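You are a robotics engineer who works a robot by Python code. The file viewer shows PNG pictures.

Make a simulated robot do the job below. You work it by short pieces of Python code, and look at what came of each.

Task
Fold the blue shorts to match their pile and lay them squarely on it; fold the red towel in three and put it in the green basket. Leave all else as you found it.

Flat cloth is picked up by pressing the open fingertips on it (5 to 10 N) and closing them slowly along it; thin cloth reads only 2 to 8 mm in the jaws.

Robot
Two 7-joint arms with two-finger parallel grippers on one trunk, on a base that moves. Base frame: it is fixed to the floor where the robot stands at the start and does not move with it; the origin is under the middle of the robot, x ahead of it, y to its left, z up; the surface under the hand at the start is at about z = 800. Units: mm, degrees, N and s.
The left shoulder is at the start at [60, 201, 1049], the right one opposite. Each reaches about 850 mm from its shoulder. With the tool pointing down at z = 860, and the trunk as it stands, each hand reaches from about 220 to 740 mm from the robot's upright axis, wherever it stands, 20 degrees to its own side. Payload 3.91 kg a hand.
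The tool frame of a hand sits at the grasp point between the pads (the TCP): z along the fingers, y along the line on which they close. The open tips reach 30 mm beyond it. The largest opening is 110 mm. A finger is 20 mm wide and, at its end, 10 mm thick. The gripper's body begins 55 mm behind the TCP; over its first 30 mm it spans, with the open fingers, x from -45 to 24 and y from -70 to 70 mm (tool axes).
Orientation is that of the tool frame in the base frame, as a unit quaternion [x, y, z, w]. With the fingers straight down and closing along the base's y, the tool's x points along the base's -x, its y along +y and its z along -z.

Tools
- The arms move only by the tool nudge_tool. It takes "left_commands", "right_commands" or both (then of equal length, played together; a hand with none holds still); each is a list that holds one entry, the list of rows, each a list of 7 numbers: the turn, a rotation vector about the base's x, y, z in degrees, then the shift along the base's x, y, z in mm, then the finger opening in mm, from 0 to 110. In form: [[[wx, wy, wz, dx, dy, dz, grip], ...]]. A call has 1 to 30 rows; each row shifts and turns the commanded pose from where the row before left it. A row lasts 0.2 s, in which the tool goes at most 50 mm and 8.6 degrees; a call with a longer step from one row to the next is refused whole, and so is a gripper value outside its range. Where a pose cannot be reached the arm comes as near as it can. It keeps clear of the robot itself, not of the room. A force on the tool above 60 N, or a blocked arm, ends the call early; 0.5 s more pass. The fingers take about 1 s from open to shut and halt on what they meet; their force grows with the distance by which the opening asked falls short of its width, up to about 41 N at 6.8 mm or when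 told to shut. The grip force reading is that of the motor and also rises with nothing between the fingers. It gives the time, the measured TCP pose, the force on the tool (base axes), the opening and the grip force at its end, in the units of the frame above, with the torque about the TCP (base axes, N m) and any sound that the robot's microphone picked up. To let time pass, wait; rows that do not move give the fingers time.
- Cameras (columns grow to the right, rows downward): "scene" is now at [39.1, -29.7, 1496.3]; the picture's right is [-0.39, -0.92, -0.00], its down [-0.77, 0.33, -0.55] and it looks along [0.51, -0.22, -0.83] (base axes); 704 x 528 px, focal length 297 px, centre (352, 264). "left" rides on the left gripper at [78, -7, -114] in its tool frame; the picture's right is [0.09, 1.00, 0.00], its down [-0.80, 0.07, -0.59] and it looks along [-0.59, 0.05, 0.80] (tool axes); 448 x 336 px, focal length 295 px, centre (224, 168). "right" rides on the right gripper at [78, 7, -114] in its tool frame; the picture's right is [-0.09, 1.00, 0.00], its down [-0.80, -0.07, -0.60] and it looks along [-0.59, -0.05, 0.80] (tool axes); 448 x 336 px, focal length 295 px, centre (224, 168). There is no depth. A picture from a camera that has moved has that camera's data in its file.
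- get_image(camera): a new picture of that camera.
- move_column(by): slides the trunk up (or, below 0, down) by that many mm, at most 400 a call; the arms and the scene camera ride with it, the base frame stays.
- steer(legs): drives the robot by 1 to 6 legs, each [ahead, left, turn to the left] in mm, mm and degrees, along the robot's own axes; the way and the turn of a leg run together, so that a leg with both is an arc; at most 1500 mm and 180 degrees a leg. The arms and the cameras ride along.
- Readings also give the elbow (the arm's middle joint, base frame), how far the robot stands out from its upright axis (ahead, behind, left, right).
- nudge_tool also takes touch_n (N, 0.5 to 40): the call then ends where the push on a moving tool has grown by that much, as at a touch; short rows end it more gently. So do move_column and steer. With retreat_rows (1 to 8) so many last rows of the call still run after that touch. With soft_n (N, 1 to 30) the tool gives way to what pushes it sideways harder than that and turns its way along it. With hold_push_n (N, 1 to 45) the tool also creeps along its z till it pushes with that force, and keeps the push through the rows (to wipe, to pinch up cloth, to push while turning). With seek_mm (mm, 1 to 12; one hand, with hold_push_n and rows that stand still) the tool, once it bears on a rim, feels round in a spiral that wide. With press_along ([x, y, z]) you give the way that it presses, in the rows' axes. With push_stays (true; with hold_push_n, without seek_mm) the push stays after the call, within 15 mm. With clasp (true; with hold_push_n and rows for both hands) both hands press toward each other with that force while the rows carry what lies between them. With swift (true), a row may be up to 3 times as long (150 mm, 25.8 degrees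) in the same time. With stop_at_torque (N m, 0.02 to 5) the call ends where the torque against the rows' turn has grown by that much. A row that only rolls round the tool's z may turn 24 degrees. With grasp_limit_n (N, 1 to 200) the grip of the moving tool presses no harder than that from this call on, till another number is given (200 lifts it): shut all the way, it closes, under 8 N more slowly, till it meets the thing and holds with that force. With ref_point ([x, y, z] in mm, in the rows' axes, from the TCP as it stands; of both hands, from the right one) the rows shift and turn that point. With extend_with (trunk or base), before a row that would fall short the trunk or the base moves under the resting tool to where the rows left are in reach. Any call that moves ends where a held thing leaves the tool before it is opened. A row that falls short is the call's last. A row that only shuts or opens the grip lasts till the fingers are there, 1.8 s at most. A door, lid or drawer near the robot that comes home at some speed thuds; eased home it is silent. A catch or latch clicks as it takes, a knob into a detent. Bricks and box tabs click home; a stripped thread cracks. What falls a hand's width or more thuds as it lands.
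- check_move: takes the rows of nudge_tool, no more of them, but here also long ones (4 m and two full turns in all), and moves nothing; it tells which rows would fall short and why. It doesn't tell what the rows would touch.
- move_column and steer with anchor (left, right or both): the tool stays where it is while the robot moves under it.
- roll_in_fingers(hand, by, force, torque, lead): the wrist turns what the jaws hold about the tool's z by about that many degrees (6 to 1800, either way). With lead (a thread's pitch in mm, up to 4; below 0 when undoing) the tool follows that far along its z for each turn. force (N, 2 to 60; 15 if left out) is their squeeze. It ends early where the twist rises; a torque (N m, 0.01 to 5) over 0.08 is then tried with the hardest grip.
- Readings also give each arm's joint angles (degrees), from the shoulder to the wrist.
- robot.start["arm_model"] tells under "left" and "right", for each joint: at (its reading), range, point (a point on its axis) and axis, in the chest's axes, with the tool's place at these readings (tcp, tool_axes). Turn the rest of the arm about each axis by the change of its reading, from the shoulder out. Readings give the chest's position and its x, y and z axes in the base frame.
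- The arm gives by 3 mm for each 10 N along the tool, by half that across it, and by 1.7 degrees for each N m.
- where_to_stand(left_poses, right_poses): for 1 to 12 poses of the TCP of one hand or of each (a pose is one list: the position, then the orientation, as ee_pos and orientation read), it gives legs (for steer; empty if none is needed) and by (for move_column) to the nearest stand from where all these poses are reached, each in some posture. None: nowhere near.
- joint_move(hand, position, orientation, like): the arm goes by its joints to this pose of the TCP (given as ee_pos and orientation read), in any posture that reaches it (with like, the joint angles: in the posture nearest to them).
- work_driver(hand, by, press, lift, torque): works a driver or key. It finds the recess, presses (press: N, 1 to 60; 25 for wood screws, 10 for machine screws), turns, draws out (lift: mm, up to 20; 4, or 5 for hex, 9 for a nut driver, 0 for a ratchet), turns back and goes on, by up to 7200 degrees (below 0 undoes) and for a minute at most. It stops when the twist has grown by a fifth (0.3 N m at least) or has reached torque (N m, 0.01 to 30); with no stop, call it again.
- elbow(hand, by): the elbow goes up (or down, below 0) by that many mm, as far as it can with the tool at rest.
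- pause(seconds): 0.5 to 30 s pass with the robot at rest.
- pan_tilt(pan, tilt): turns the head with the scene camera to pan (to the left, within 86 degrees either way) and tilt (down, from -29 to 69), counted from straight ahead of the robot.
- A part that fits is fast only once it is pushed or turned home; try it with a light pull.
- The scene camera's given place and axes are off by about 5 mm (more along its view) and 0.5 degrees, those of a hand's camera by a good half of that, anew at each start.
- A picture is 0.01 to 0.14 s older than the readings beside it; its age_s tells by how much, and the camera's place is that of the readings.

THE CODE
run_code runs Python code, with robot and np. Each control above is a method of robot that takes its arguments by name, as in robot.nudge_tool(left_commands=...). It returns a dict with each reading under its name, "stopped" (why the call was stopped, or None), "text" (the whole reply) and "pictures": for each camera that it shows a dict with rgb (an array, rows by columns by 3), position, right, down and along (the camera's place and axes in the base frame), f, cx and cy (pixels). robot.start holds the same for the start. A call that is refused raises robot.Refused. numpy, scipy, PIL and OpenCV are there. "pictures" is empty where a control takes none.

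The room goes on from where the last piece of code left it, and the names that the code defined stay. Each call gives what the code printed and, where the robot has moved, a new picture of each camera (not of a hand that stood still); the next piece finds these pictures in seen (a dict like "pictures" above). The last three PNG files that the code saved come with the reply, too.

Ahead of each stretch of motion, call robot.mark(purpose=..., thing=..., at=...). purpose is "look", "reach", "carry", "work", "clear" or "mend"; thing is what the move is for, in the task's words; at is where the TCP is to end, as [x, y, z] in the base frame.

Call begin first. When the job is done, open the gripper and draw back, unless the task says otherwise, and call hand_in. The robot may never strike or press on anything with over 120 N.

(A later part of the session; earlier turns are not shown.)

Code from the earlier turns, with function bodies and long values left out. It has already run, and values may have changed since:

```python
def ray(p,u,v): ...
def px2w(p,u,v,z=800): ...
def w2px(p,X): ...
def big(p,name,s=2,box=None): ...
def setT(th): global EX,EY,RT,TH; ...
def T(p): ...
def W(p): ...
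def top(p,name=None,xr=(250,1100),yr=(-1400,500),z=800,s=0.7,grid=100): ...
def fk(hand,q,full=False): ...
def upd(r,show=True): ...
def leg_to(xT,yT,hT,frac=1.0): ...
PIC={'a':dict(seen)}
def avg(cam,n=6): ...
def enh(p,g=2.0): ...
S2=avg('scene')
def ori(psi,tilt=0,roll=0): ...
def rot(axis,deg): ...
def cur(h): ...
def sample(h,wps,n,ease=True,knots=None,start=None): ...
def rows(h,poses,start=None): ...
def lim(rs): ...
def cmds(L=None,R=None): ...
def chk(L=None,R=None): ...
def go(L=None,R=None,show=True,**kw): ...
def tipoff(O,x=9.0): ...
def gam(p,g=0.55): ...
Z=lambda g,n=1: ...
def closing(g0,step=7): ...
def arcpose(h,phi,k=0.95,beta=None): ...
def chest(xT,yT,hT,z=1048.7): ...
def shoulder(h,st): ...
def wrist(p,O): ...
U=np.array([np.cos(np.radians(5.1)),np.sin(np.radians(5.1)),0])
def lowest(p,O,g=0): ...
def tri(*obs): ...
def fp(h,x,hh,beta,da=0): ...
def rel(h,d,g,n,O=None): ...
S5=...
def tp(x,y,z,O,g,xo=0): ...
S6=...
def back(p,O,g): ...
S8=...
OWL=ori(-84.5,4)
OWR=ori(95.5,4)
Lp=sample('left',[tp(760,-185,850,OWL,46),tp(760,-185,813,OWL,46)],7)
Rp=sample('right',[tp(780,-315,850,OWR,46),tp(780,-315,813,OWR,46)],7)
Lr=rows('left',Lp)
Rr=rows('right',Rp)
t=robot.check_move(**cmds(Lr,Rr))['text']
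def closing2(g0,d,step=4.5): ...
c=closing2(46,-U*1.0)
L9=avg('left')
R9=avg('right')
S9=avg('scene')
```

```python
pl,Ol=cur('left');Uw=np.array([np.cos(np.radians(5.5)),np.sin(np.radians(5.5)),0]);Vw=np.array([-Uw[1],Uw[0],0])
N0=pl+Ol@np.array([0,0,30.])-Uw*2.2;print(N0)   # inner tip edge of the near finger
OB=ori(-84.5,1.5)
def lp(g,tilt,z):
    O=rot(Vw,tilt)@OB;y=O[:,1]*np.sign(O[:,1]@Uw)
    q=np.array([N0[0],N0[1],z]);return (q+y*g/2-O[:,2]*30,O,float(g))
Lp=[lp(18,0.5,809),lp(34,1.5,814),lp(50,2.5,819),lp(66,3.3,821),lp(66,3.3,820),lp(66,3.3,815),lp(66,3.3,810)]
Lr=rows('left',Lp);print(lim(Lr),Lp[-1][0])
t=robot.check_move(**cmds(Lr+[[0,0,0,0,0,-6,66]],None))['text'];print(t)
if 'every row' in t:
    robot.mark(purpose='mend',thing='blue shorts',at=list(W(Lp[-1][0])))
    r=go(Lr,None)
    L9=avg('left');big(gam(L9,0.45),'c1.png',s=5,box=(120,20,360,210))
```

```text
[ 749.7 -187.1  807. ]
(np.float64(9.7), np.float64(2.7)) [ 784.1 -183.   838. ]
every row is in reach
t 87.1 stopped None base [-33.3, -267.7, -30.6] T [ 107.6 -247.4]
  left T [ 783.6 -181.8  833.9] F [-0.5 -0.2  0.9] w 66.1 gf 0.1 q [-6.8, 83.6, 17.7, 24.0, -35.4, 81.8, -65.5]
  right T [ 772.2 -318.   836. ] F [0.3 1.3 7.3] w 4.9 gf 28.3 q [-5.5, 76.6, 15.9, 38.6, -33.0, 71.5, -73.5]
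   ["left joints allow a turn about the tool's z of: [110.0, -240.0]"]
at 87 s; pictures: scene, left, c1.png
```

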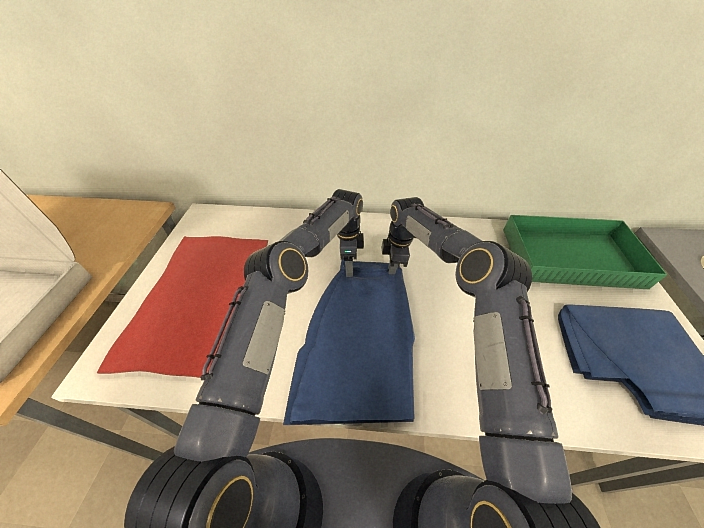

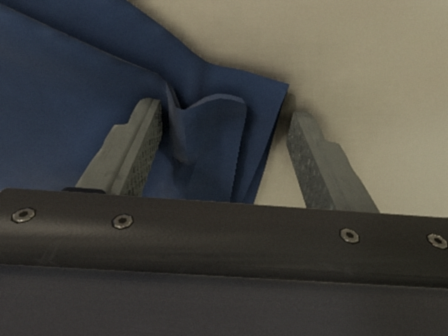

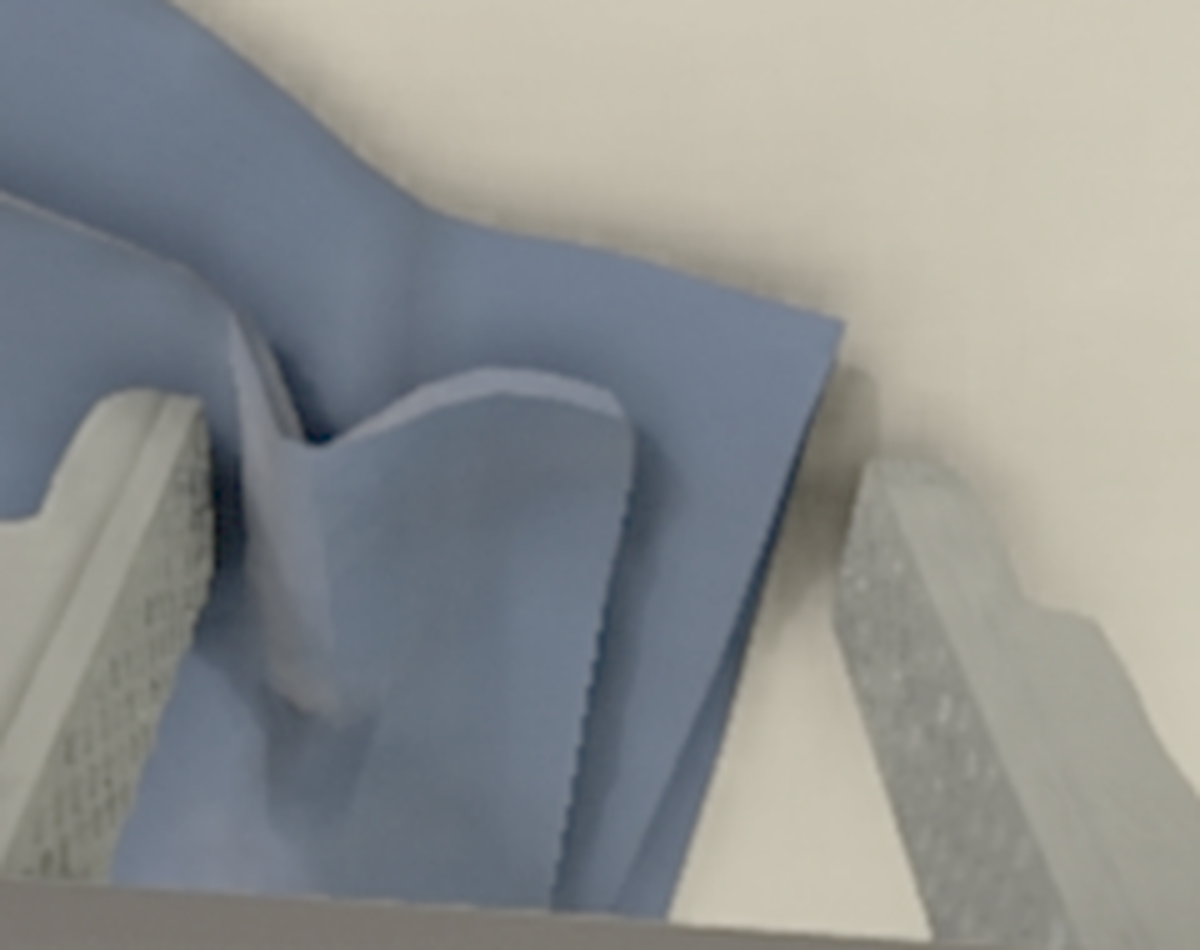

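```python
gs=[66,66,61,56,51,46,41,36,31,26,21,16,11,6]
tl=lambda g: float(np.interp(g,[6,25,35,50,66],[7,7,6,4.4,3.3]))
Lp=[lp(g,tl(g),806) for g in gs]
Lr=rows('left',Lp,start=lp(66,3.3,806)[:2]);Lr[-1][6]=2.;Lr+=Z(0)
robot.mark(purpose='mend',thing='blue shorts',at=list(W(Lp[-1][0])))
r=go(Lr,None,hold_push_n=7,press_along=[0,0,-1])
L9=avg('left');big(gam(L9,0.45),'c1.png',s=5,box=(120,20,360,210))
```

```text
t 90.7 stopped None base [-33.3, -267.7, -30.6] T [ 107.6 -247.4]
  left T [ 756.5 -185.7  836.8] F [ 1.5 -0.3  8.9] w 8.7 gf 40.6 q [-5.8, 79.0, 18.0, 34.3, -34.3, 80.4, -62.4]
  right T [ 772.1 -317.7  835.9] F [-0.   0.7  8.9] w 4.9 gf 28.2 q [-5.6, 76.8, 15.9, 38.3, -33.0, 71.6, -73.5]
   ["left joints allow a turn about the tool's z of: [110.0, -250.0]"]
at 91 s; pictures: scene, left, c1.png
```

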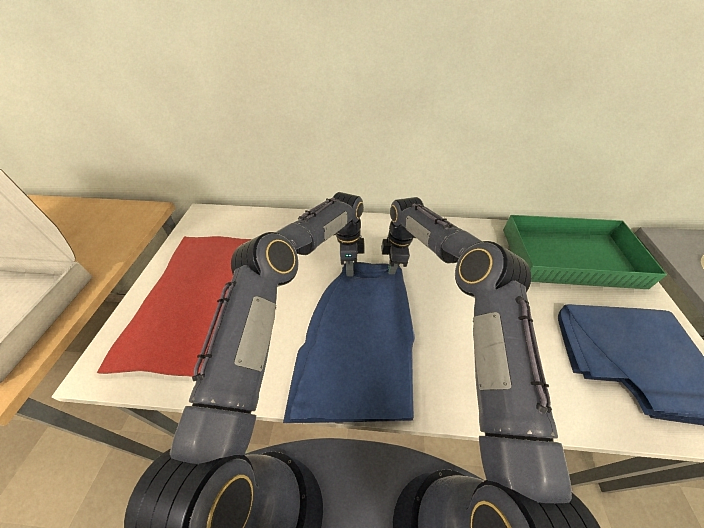

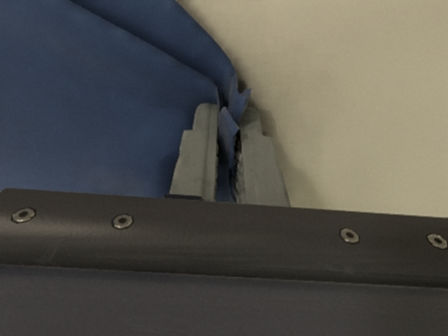

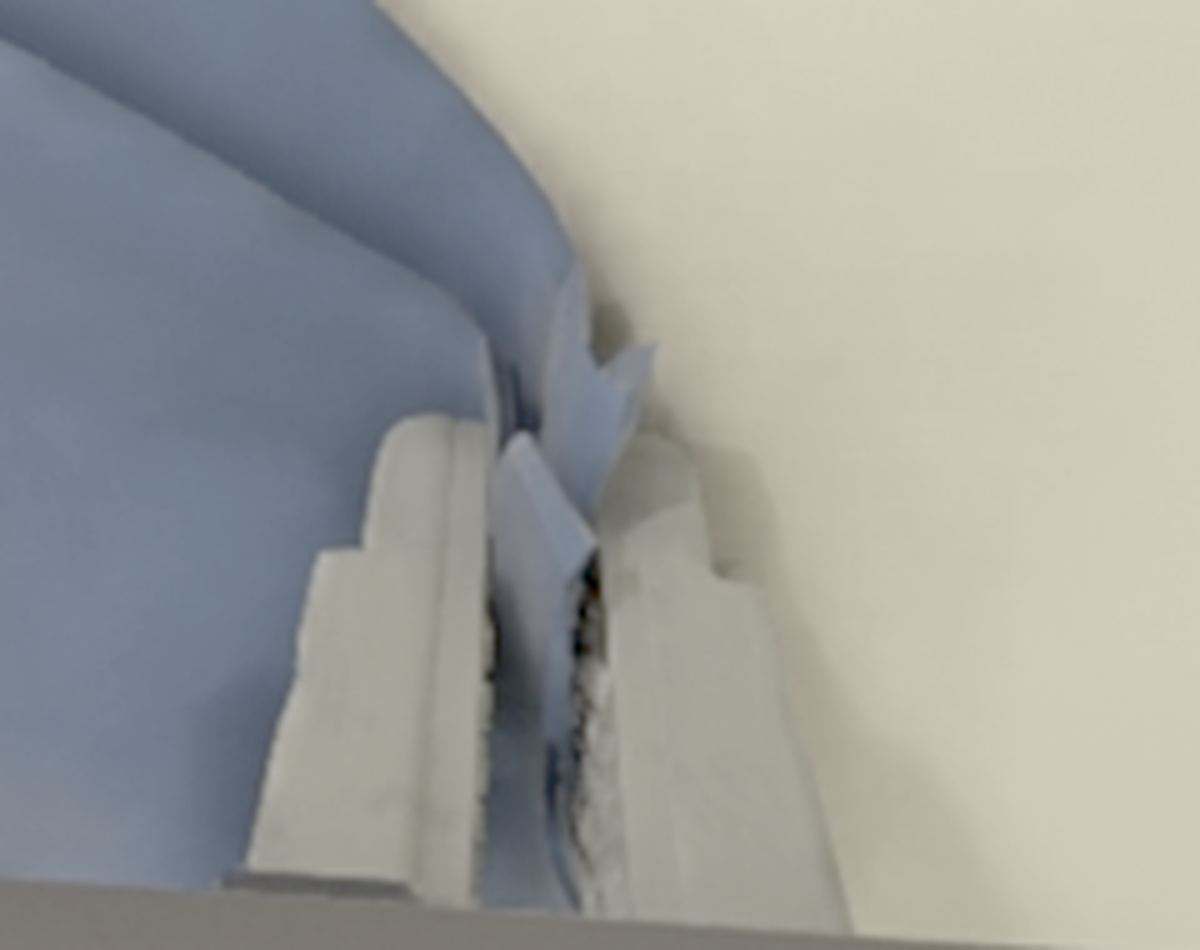

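```python
pl,Ol=cur('left');pr,Or=cur('right');gl=pl+30*Ol[:,2];gr=pr+30*Or[:,2];print(gl,gr)
Rg=rot([0,0,1],-5.5);C0=(gl+gr)/2
OFF={'left':Rg@(gl-C0),'right':Rg@(gr-C0)};print(C0,OFF)
OH={'left':ori(-90,3),'right':ori(90,4)}
HALF=abs(OFF['left'][1])
def pair(h,C,tau,gam_=0,dz=0,dy=0,g=0.):
    s=1 if h=='left' else -1;Rz=rot([0,0,1],gam_);O=Rz@rot([0,1,0],-tau)@OH[h]
    tip=np.array(C,float)+Rz@np.array([0,s*(HALF+dy),-s*dz/2]);return (tip-30*O[:,2],O,g)
path=[([735,-254,850],6,7,0),([660,-260,945],22,5,3),([560,-268,1090],42,2,6),([510,-272,1200],54,0,7),([505,-272,1275],60,0,7)]
n=24
Lp=sample('left',[pair('left',*w) for w in path],n);Rp=sample('right',[pair('right',*w) for w in path],n)
Lr=rows('left',Lp);Rr=rows('right',Rp);print(lim(Lr),lim(Rr))
t=robot.check_move(**cmds(Lr,Rr))['text'];print(t)
if 'every row' in t:
    robot.mark(purpose='carry',thing='blue shorts',at=list(W(Lp[-1][0])))
    r=go(Lr,Rr)
    S9=avg('scene');big(gam(S9,0.7),'c1.png',s=2.5,box=(150,50,600,500))
```

```text
[ 753.1 -186.8  807. ] [ 772.1 -315.5  806. ]
[ 762.6 -251.2  806.5] {'left': array([-3.3, 65. ,  0.5]), 'right': array([  3.3, -65. ,  -0.5])}
(np.float64(26.5), np.float64(4.8)) (np.float64(26.9), np.float64(3.3))
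every row is in reach
t 96.0 stopped None base [-33.3, -267.7, -30.6] T [ 107.6 -247.4]
  left T [ 477.6 -204.7 1281.8] F [-0.1 -0.5 -1.9] w 7.8 gf 38.0 q [-40.8, -3.7, 20.6, 106.5, -62.1, 65.9, -19.5]
  right T [ 477.4 -339.  1289. ] F [-1.9  0.7  0. ] w 4.8 gf 27.5 q [-32.8, -11.2, 21.0, 108.4, -56.1, 59.9, -29.6]
   ["left joints allow a turn about the tool's z of: [150.0, -190.0]", "right joints allow a turn about the tool's z of: [270.0, -140.0]"]
at 97 s; pictures: scene, right, left, c1.png
```

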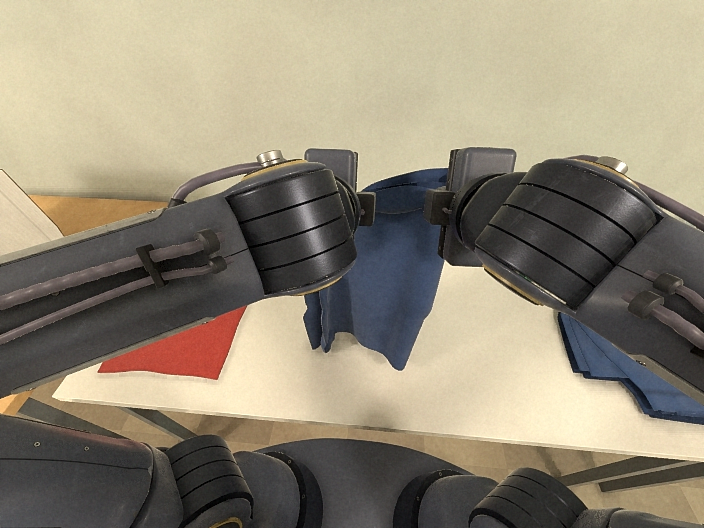

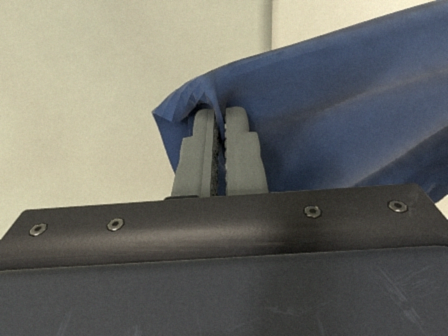

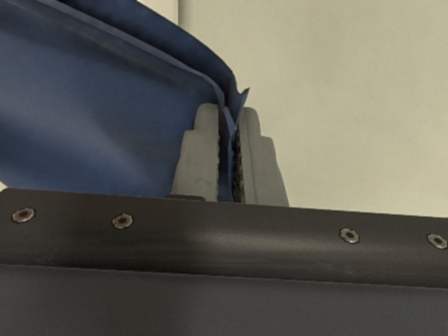

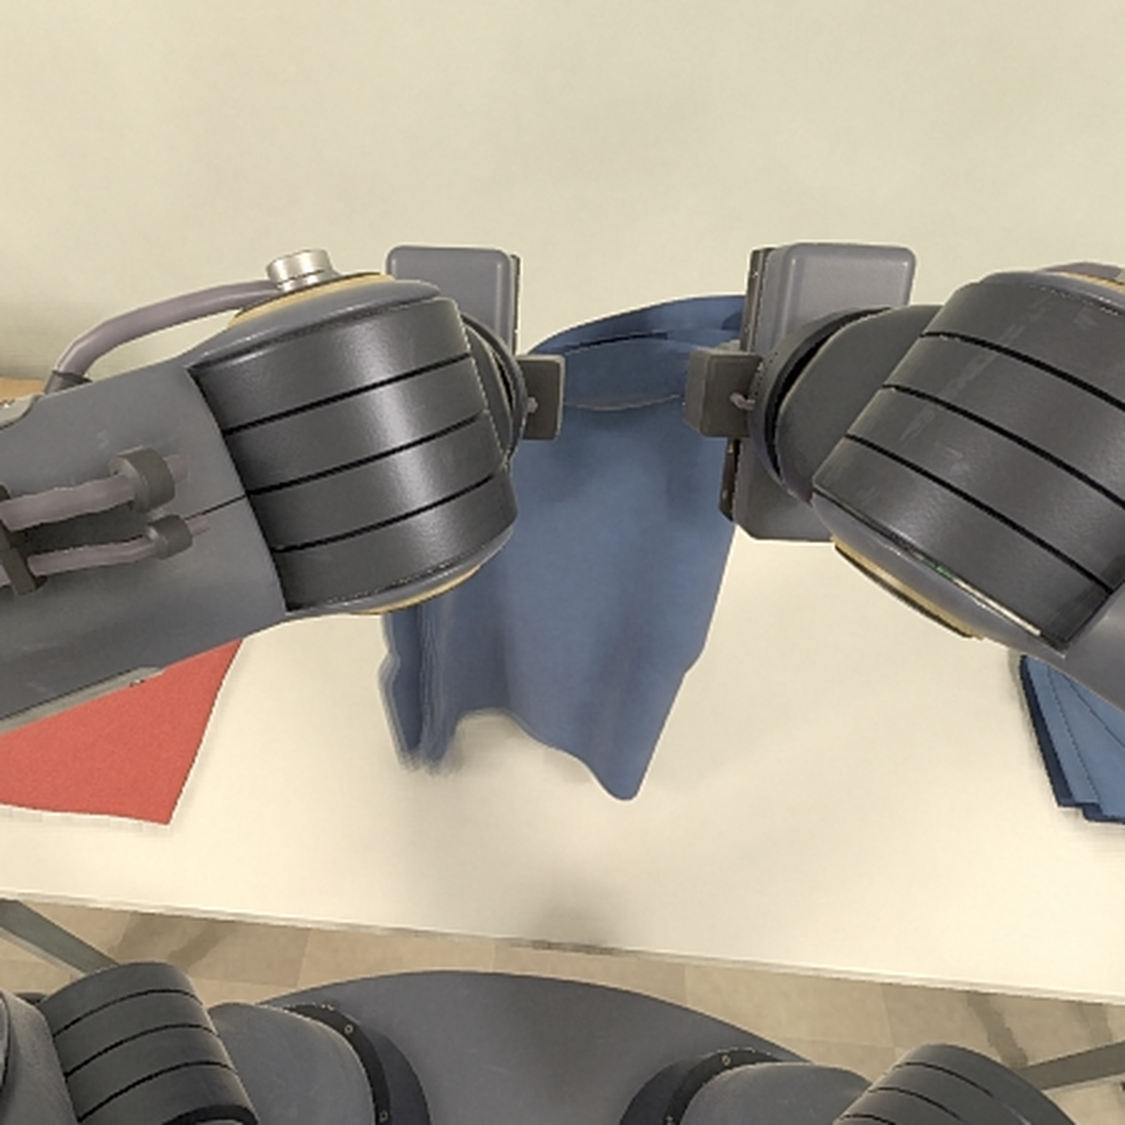

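```python
big(gam(S8,0.6),'c1.png',s=7,box=(544,290,704,440));big(gam(S6,0.6),'c0.png',s=1)
Sx=PIC['c']['scene']
big(gam(S5,0.6),'c2.png',s=9,box=(465,185,605,275))
for z in (815,825,835):
    print(z,[T(px2w(S2,*uv,z))[:2] for uv in [(460,221.3),(396,242.8),(516.8,272),(467.5,294)]])
top(gam(S8,0.6),'t1.png',xr=(350,750),yr=(-1120,-700),z=825,s=2.2,grid=50)
```

```text
815 [array([  677. , -1072.2]), array([ 679.4, -806.5]), array([  410.8, -1074.5]), array([ 409.3, -883.2])]
825 [array([  668.5, -1062.1]), array([ 670.9, -800.2]), array([  406.2, -1064.3]), array([ 404.7, -875.8])]
835 [array([  660.1, -1051.9]), array([ 662.5, -793.9]), array([  401.6, -1054.1]), array([ 400.2, -868.3])]
at 97 s; pictures: c0.png, c2.png, t1.png
```

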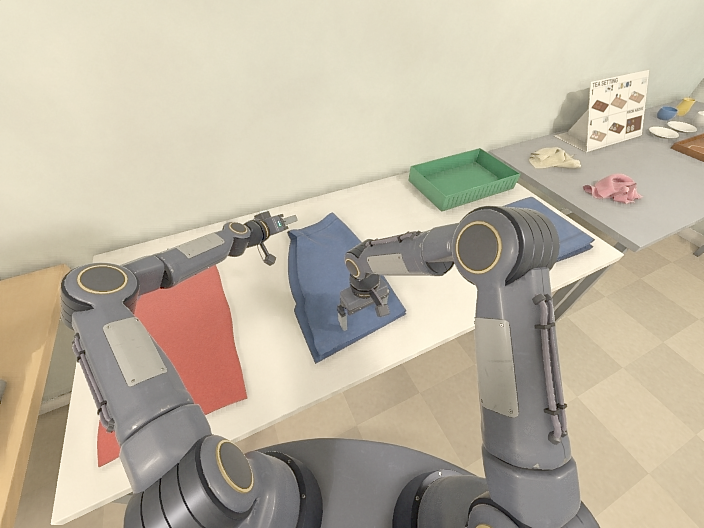

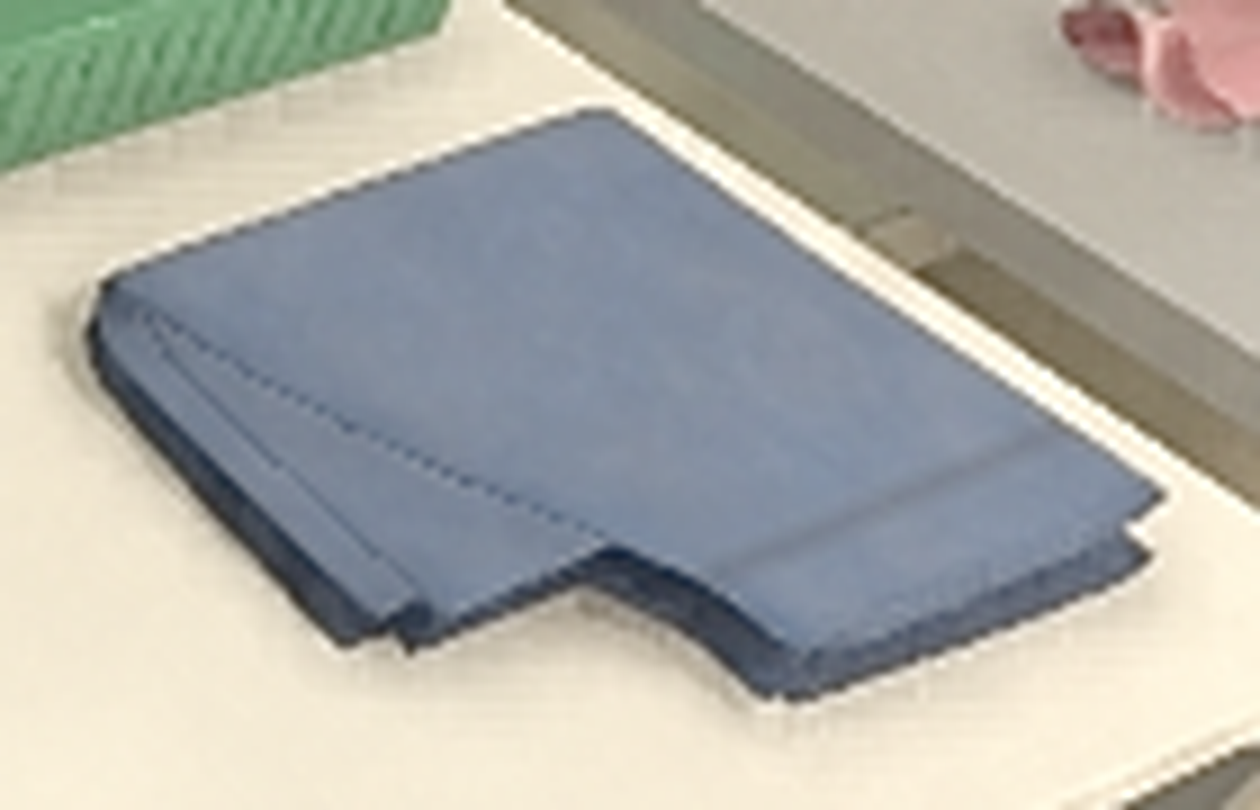

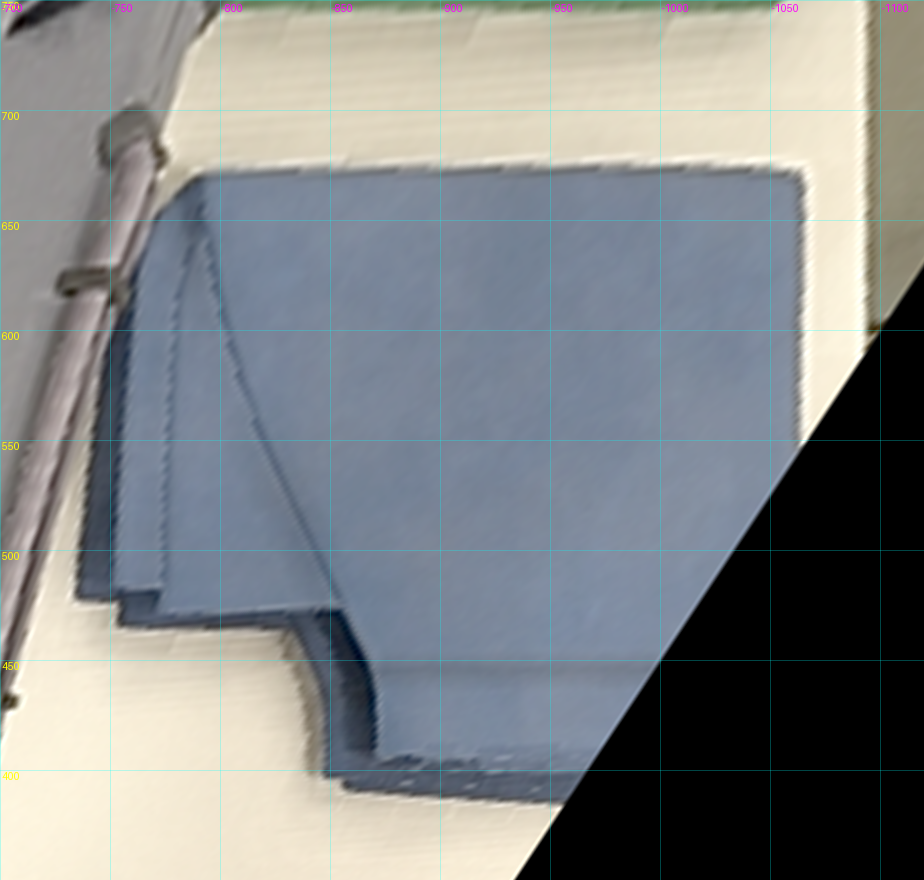

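```python
robot.mark(purpose='carry',thing='blue shorts',at=list(W([280,-915,1282])))
l=leg_to(-95,-955,0);print(l)
r=upd(robot.steer(legs=[[l[0],l[1],0]]))
S9=avg('scene',2);big(gam(S9,0.7),'c1.png',s=2.5,box=(150,50,600,500))
```

```text
[-202.60767749714313, -707.6282802265569, 0.0]
t 101.0 stopped None base [-569.1, -763.4, -30.9] T [-101.2 -946.8]
  left T [ 270.8 -900.1 1281.3] F [-0.  -0.7 -1.8] w 7.8 gf 38.4 q [-40.7, -3.7, 20.5, 106.6, -62.1, 65.8, -19.5]
  right T [  269.9 -1035.3  1289. ] F [-1.6  0.5  0.1] w 4.8 gf 27.2 q [-32.8, -11.3, 20.9, 108.5, -56.1, 59.8, -29.7]
at 101 s; pictures: scene, right, left, c1.png
```

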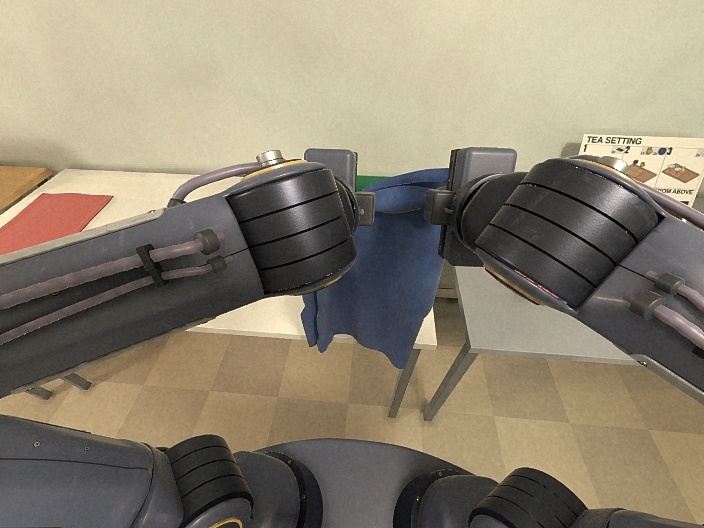

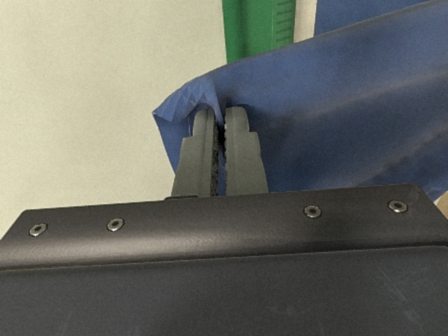

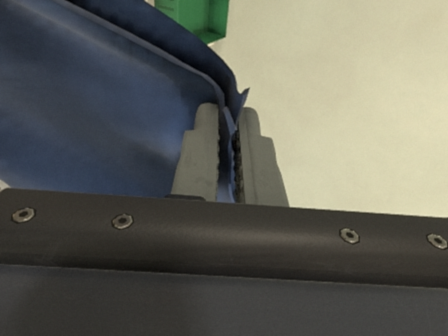

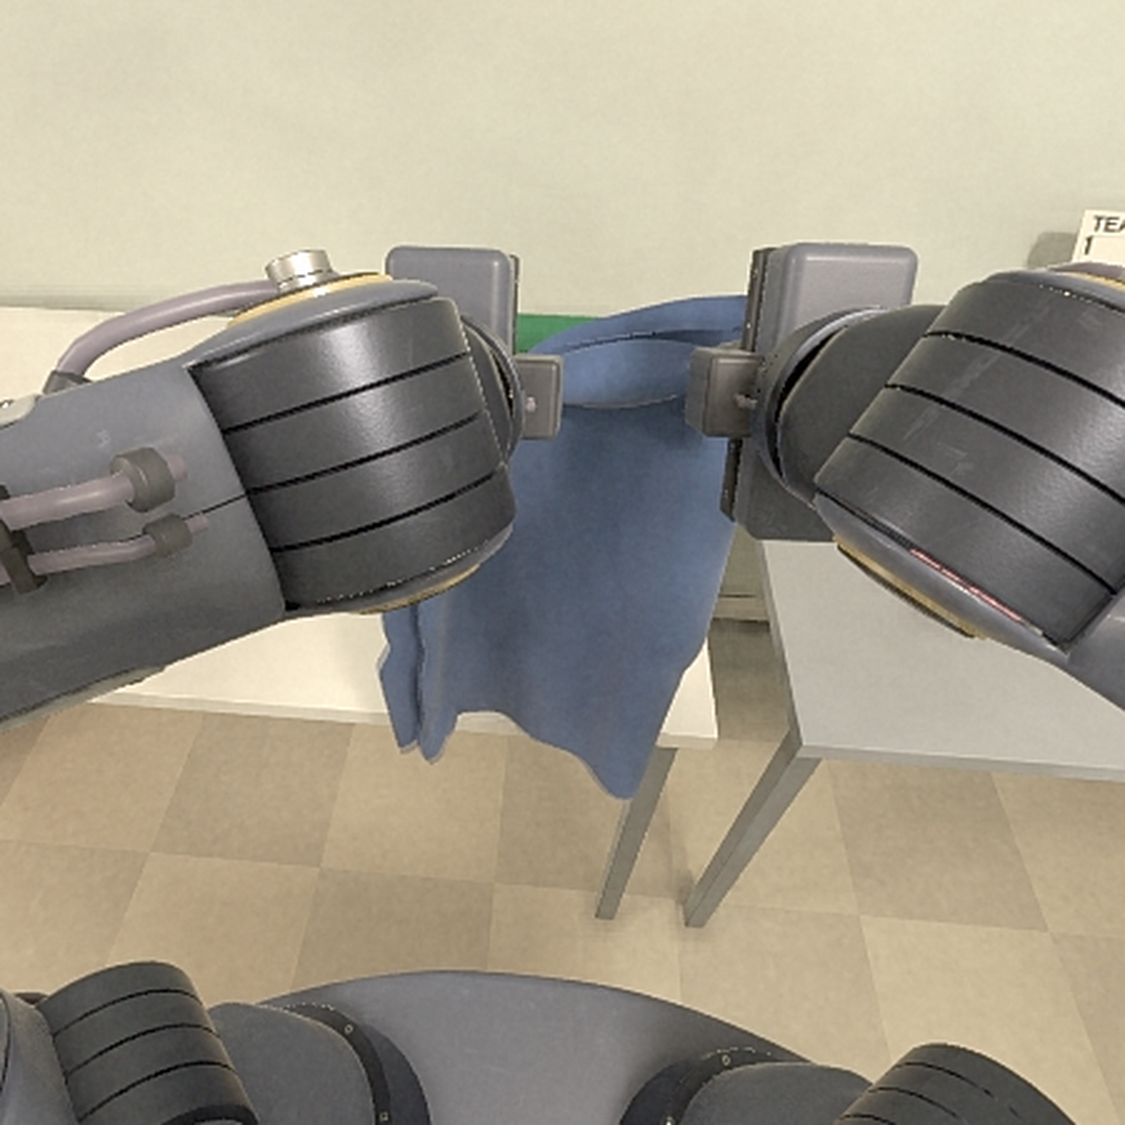

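```python
YC=-979
path=[([270,-975,1200],50,0,7),([266,YC,1040],32,0,7),([300,YC,975],27,0,5),([400,YC,945],22,0,2),([520,YC,955],25,0,0),([615,YC,1005],35,0,0),([672,YC,1065],45,0,0)]
def pair2(h,C,tau,gam_=0,da=0,dy=0,g=0.):
    # da: right grip leads along the cloth by da (up when hanging, forward when lying)
    p,O,g=pair(h,C,tau,gam_,da,dy,g);s=1 if h=='left' else -1
    return (p+np.array([-s*(7-da)/2*0.8,0,0]),O,g)
n=30
Lp=sample('left',[pair2('left',*w) for w in path],n);Rp=sample('right',[pair2('right',*w) for w in path],n)
Lr=rows('left',Lp);Rr=rows('right',Rp);print(lim(Lr),lim(Rr))
t=robot.check_move(**cmds(Lr,Rr))['text'];print(t)
if 'every row' in t:
    robot.mark(purpose='carry',thing='blue shorts',at=list(W(Lp[-1][0])))
    r=go(Lr,Rr)
    S9=avg('scene');big(gam(S9,0.7),'c1.png',s=5,box=(240,150,480,380));top(gam(S9,0.6),'t1.png',xr=(280,800),yr=(-1150,-680),z=828,s=2,grid=50)
```

```text
(np.float64(28.1), np.float64(3.5)) (np.float64(28.3), np.float64(3.6))
every row is in reach
t 110.6 stopped None base [-569.1, -763.4, -30.9] T [-101.2 -946.8]
  left T [ 648.2 -913.  1084.9] F [-0.4 -0.5 -1.4] w 7.7 gf 37.9 q [-16.5, 54.9, 11.5, 49.8, -52.5, 45.7, -51.3]
  right T [  654.1 -1046.3  1085.3] F [-1.9  0.5  0.1] w 4.4 gf 25.8 q [-10.6, 51.0, 10.3, 52.8, -44.8, 41.1, -61.0]
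   ["left joints allow a turn about the tool's z of: [120.0, -260.0]", "right joints allow a turn about the tool's z of: [270.0, -120.0]"]
at 111 s; pictures: scene, right, left, c1.png, t1.png
```

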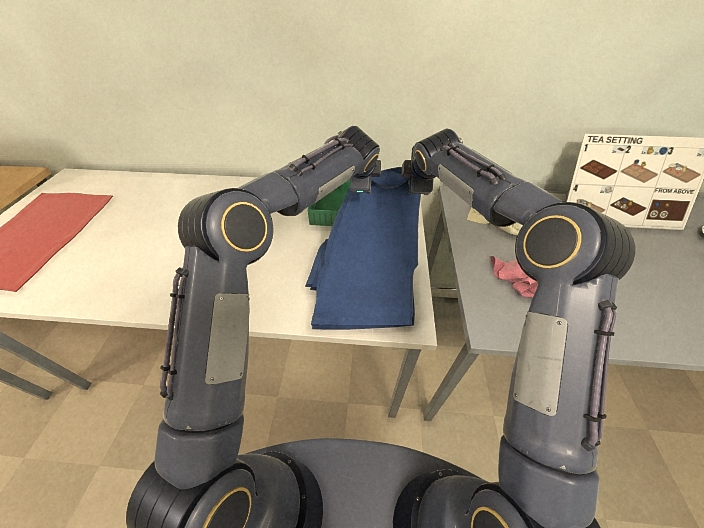

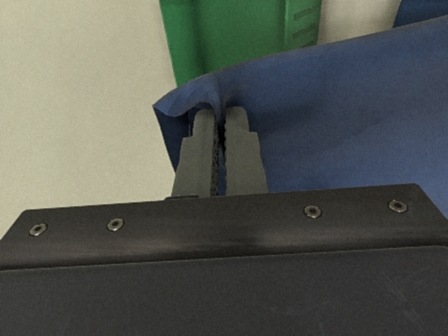

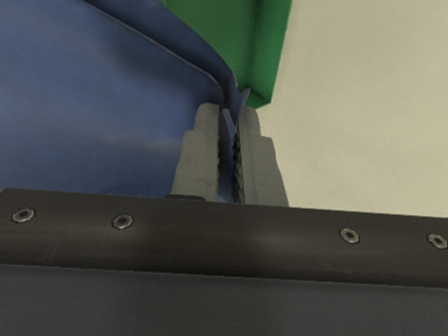

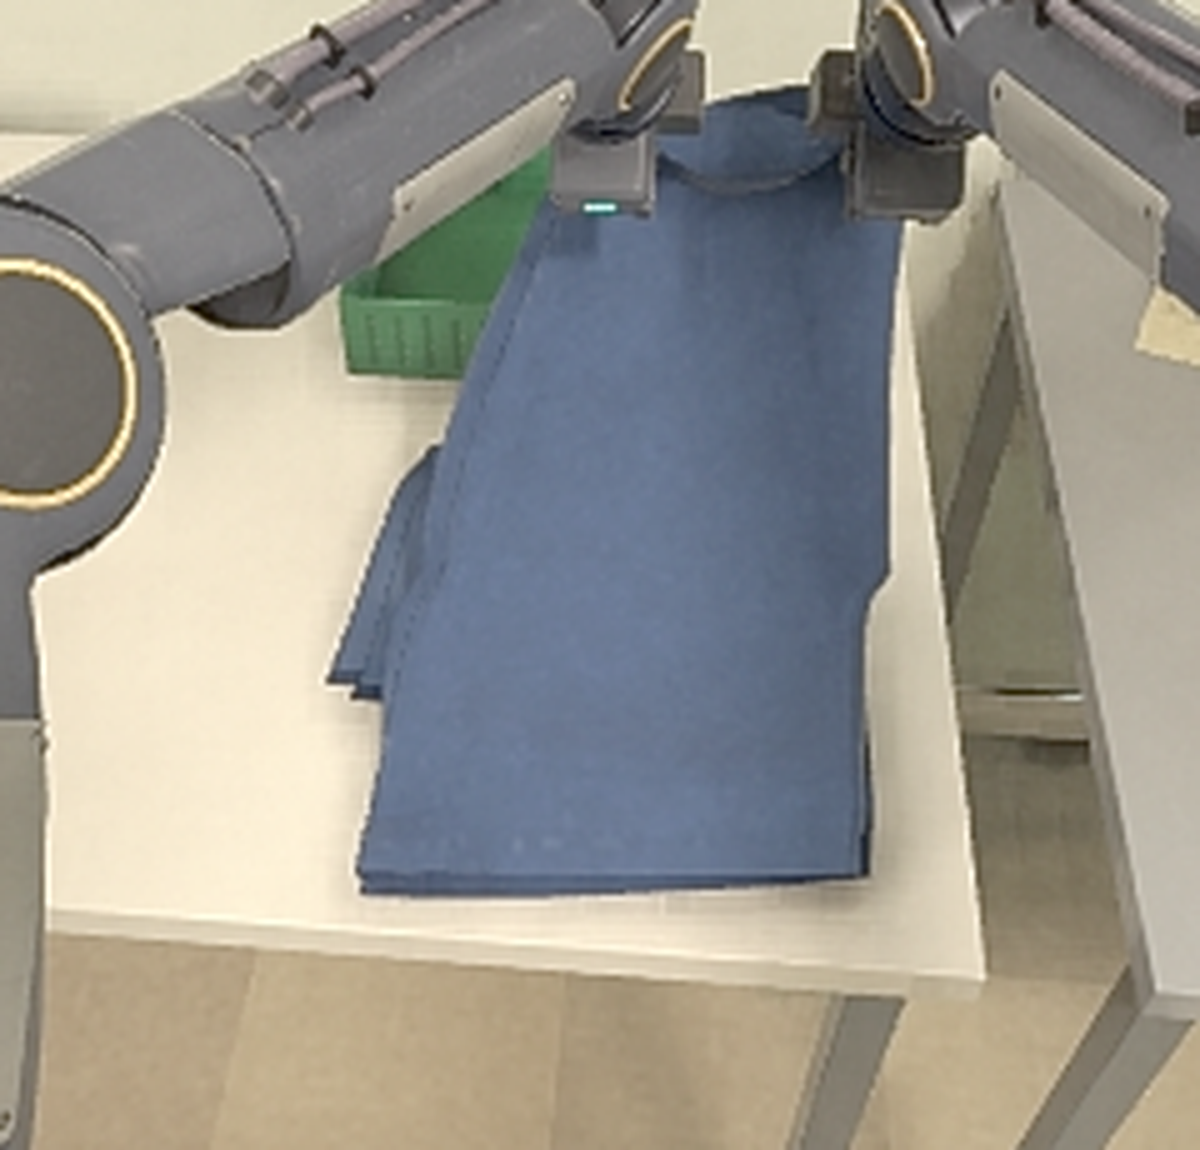

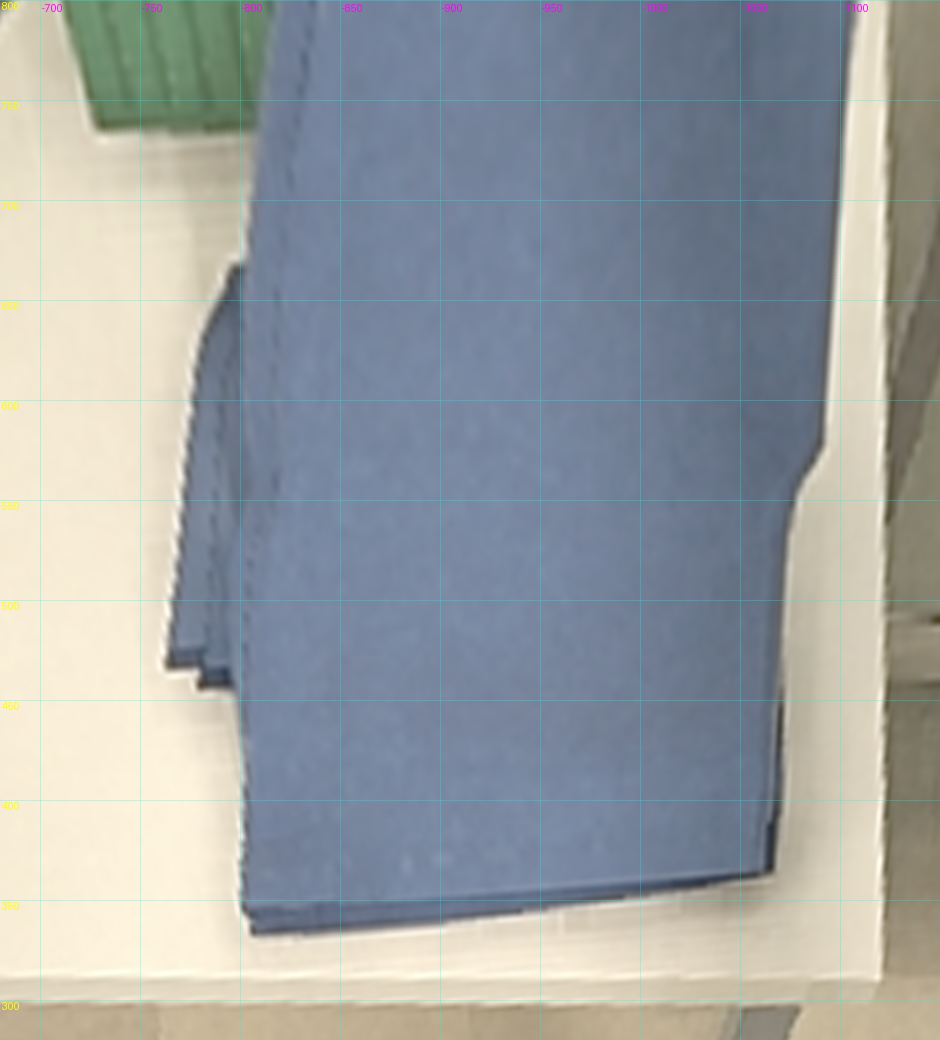

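```python
path=[([688,-935,1078],47,0,0),([718,-912,1098],52,0,0)]
n=8
Lp=sample('left',[pair2('left',*w) for w in path],n);Rp=sample('right',[pair2('right',*w) for w in path],n)
Lr=rows('left',Lp);Rr=rows('right',Rp);print(lim(Lr),lim(Rr))
t=robot.check_move(**cmds(Lr,Rr))['text'];print(t)
def look(z=830,n=4):
    global S9
    S9=avg('scene',n);big(gam(S9,0.7),'c1.png',s=5,box=(240,150,480,380));top(gam(S9,0.6),'t1.png',xr=(280,800),yr=(-1150,-680),z=z,s=2,grid=50)
if 'every row' in t:
    robot.mark(purpose='carry',thing='blue shorts',at=list(W(Lp[-1][0])))
    r=go(Lr,Rr);look()
```

```text
(np.float64(14.1), np.float64(1.7)) (np.float64(14.1), np.float64(1.7))
every row is in reach
t 113.1 stopped None base [-569.1, -763.4, -30.9] T [-101.2 -946.8]
  left T [ 692.  -845.1 1117.2] F [-0.3 -0.5 -1.6] w 7.7 gf 37.5 q [-9.7, 54.7, 13.6, 43.8, -51.2, 40.0, -60.4]
  right T [ 697.3 -978.7 1116.9] F [-1.3  0.5  0.4] w 4.4 gf 26.6 q [-18.2, 62.5, 9.0, 32.6, -46.7, 44.0, -61.0]
   ["left joints allow a turn about the tool's z of: [110.0, -260.0]", "right joints allow a turn about the tool's z of: [250.0, -110.0]"]
at 114 s; pictures: scene, right, left, c1.png, t1.png
```

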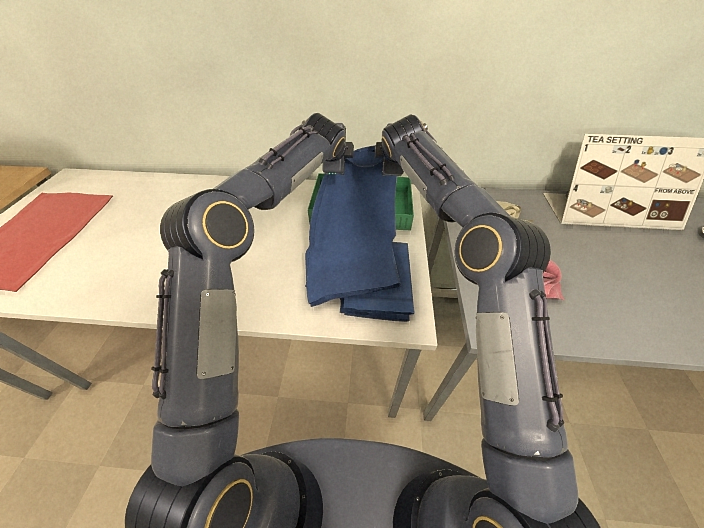

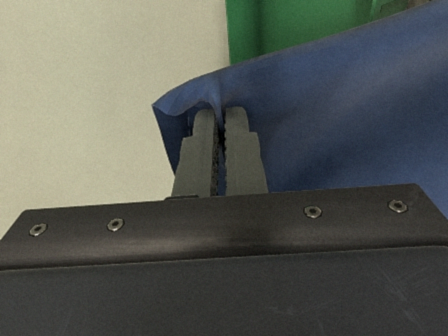

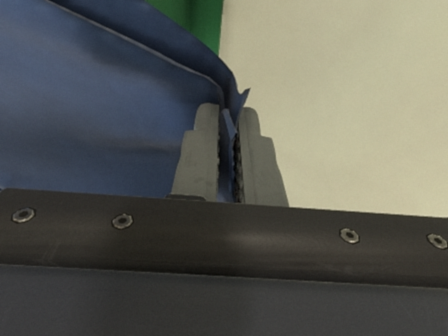

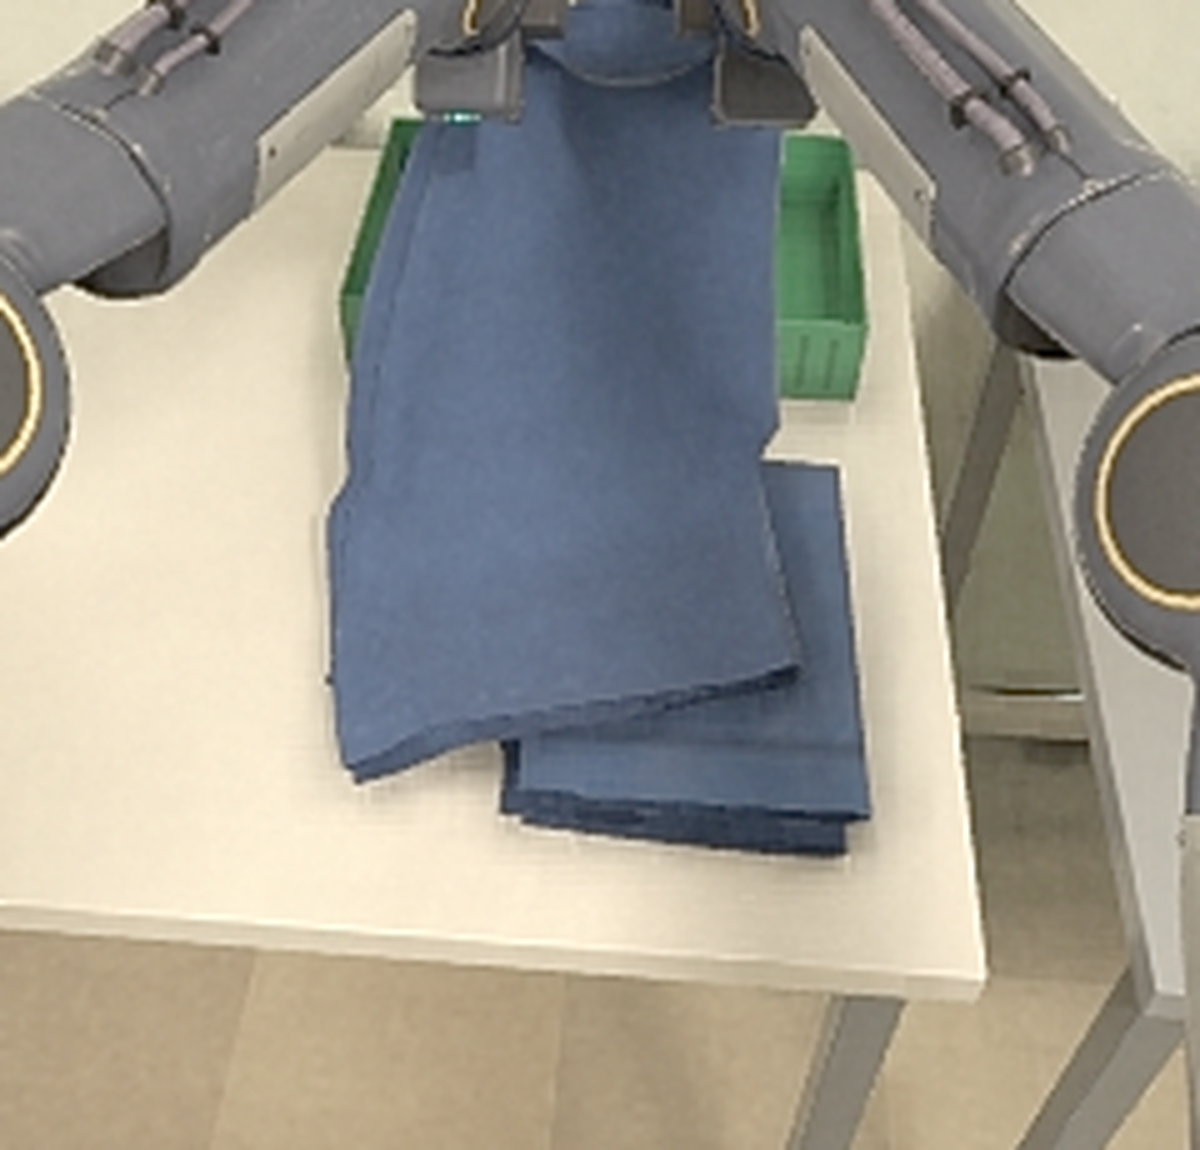

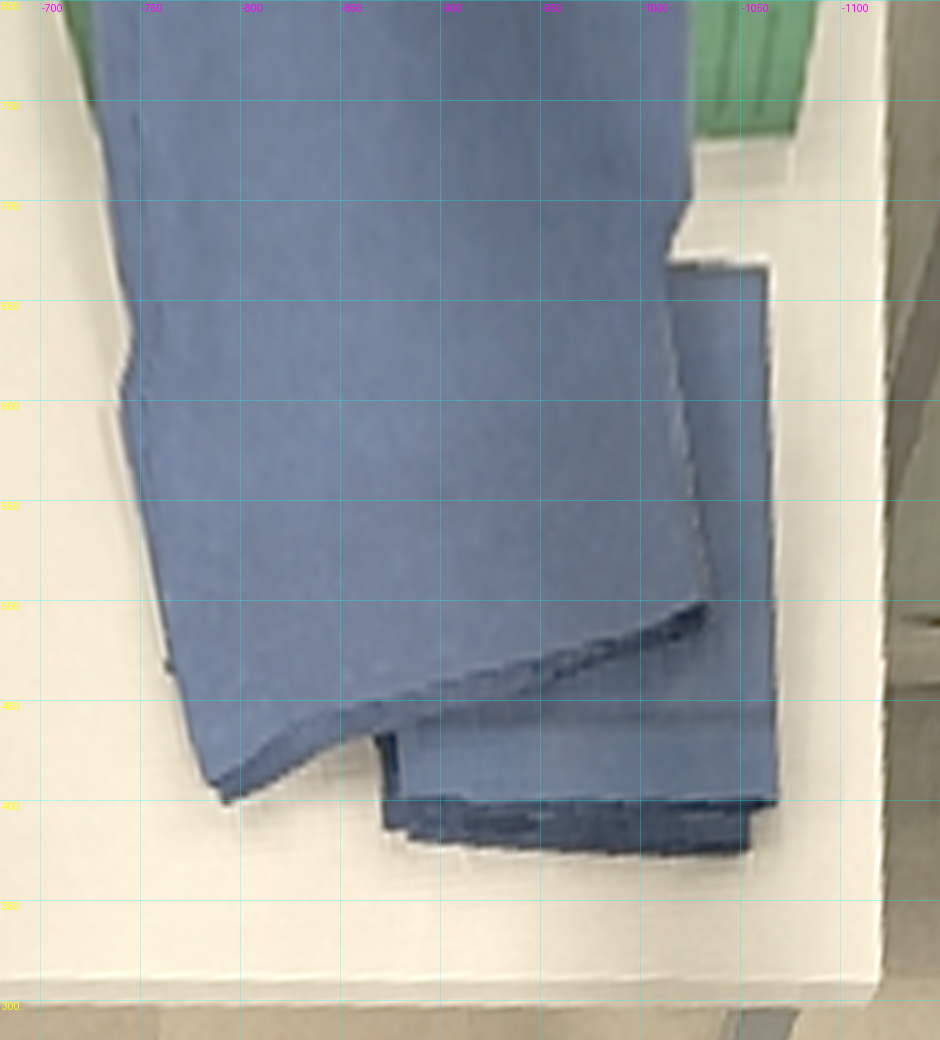

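```python
path=[([722,-950,1096],53,-5,0),([726,-992,1094],54,-10,0)]
n=9
Lp=sample('left',[pair2('left',*w) for w in path],n);Rp=sample('right',[pair2('right',*w) for w in path],n)
Lr=rows('left',Lp);Rr=rows('right',Rp);print(lim(Lr),lim(Rr))
t=robot.check_move(**cmds(Lr,Rr))['text'];print(t)
if 'every row' in t:
    robot.mark(purpose='carry',thing='blue shorts',at=list(W(Lp[-1][0])))
    r=go(Lr,Rr);look()
```

```text
(np.float64(11.2), np.float64(1.5)) (np.float64(10.6), np.float64(1.5))
every row is in reach
t 116.0 stopped None base [-569.1, -763.4, -30.9] T [-101.2 -946.8]
  left T [ 710.3 -922.9 1111.6] F [-0.1 -0.2 -1.2] w 7.7 gf 38.1 q [-13.3, 64.5, 19.6, 30.3, -48.0, 41.7, -73.4]
  right T [  693.3 -1053.7  1111.2] F [-1.7  0.7  0.1] w 4.4 gf 26.4 q [-16.7, 56.1, 0.2, 43.8, -51.1, 38.9, -47.3]
   ["left joints allow a turn about the tool's z of: [100.0, -260.0]", "right joints allow a turn about the tool's z of: [250.0, -130.0]"]
at 117 s; pictures: scene, right, left, c1.png, t1.png
```

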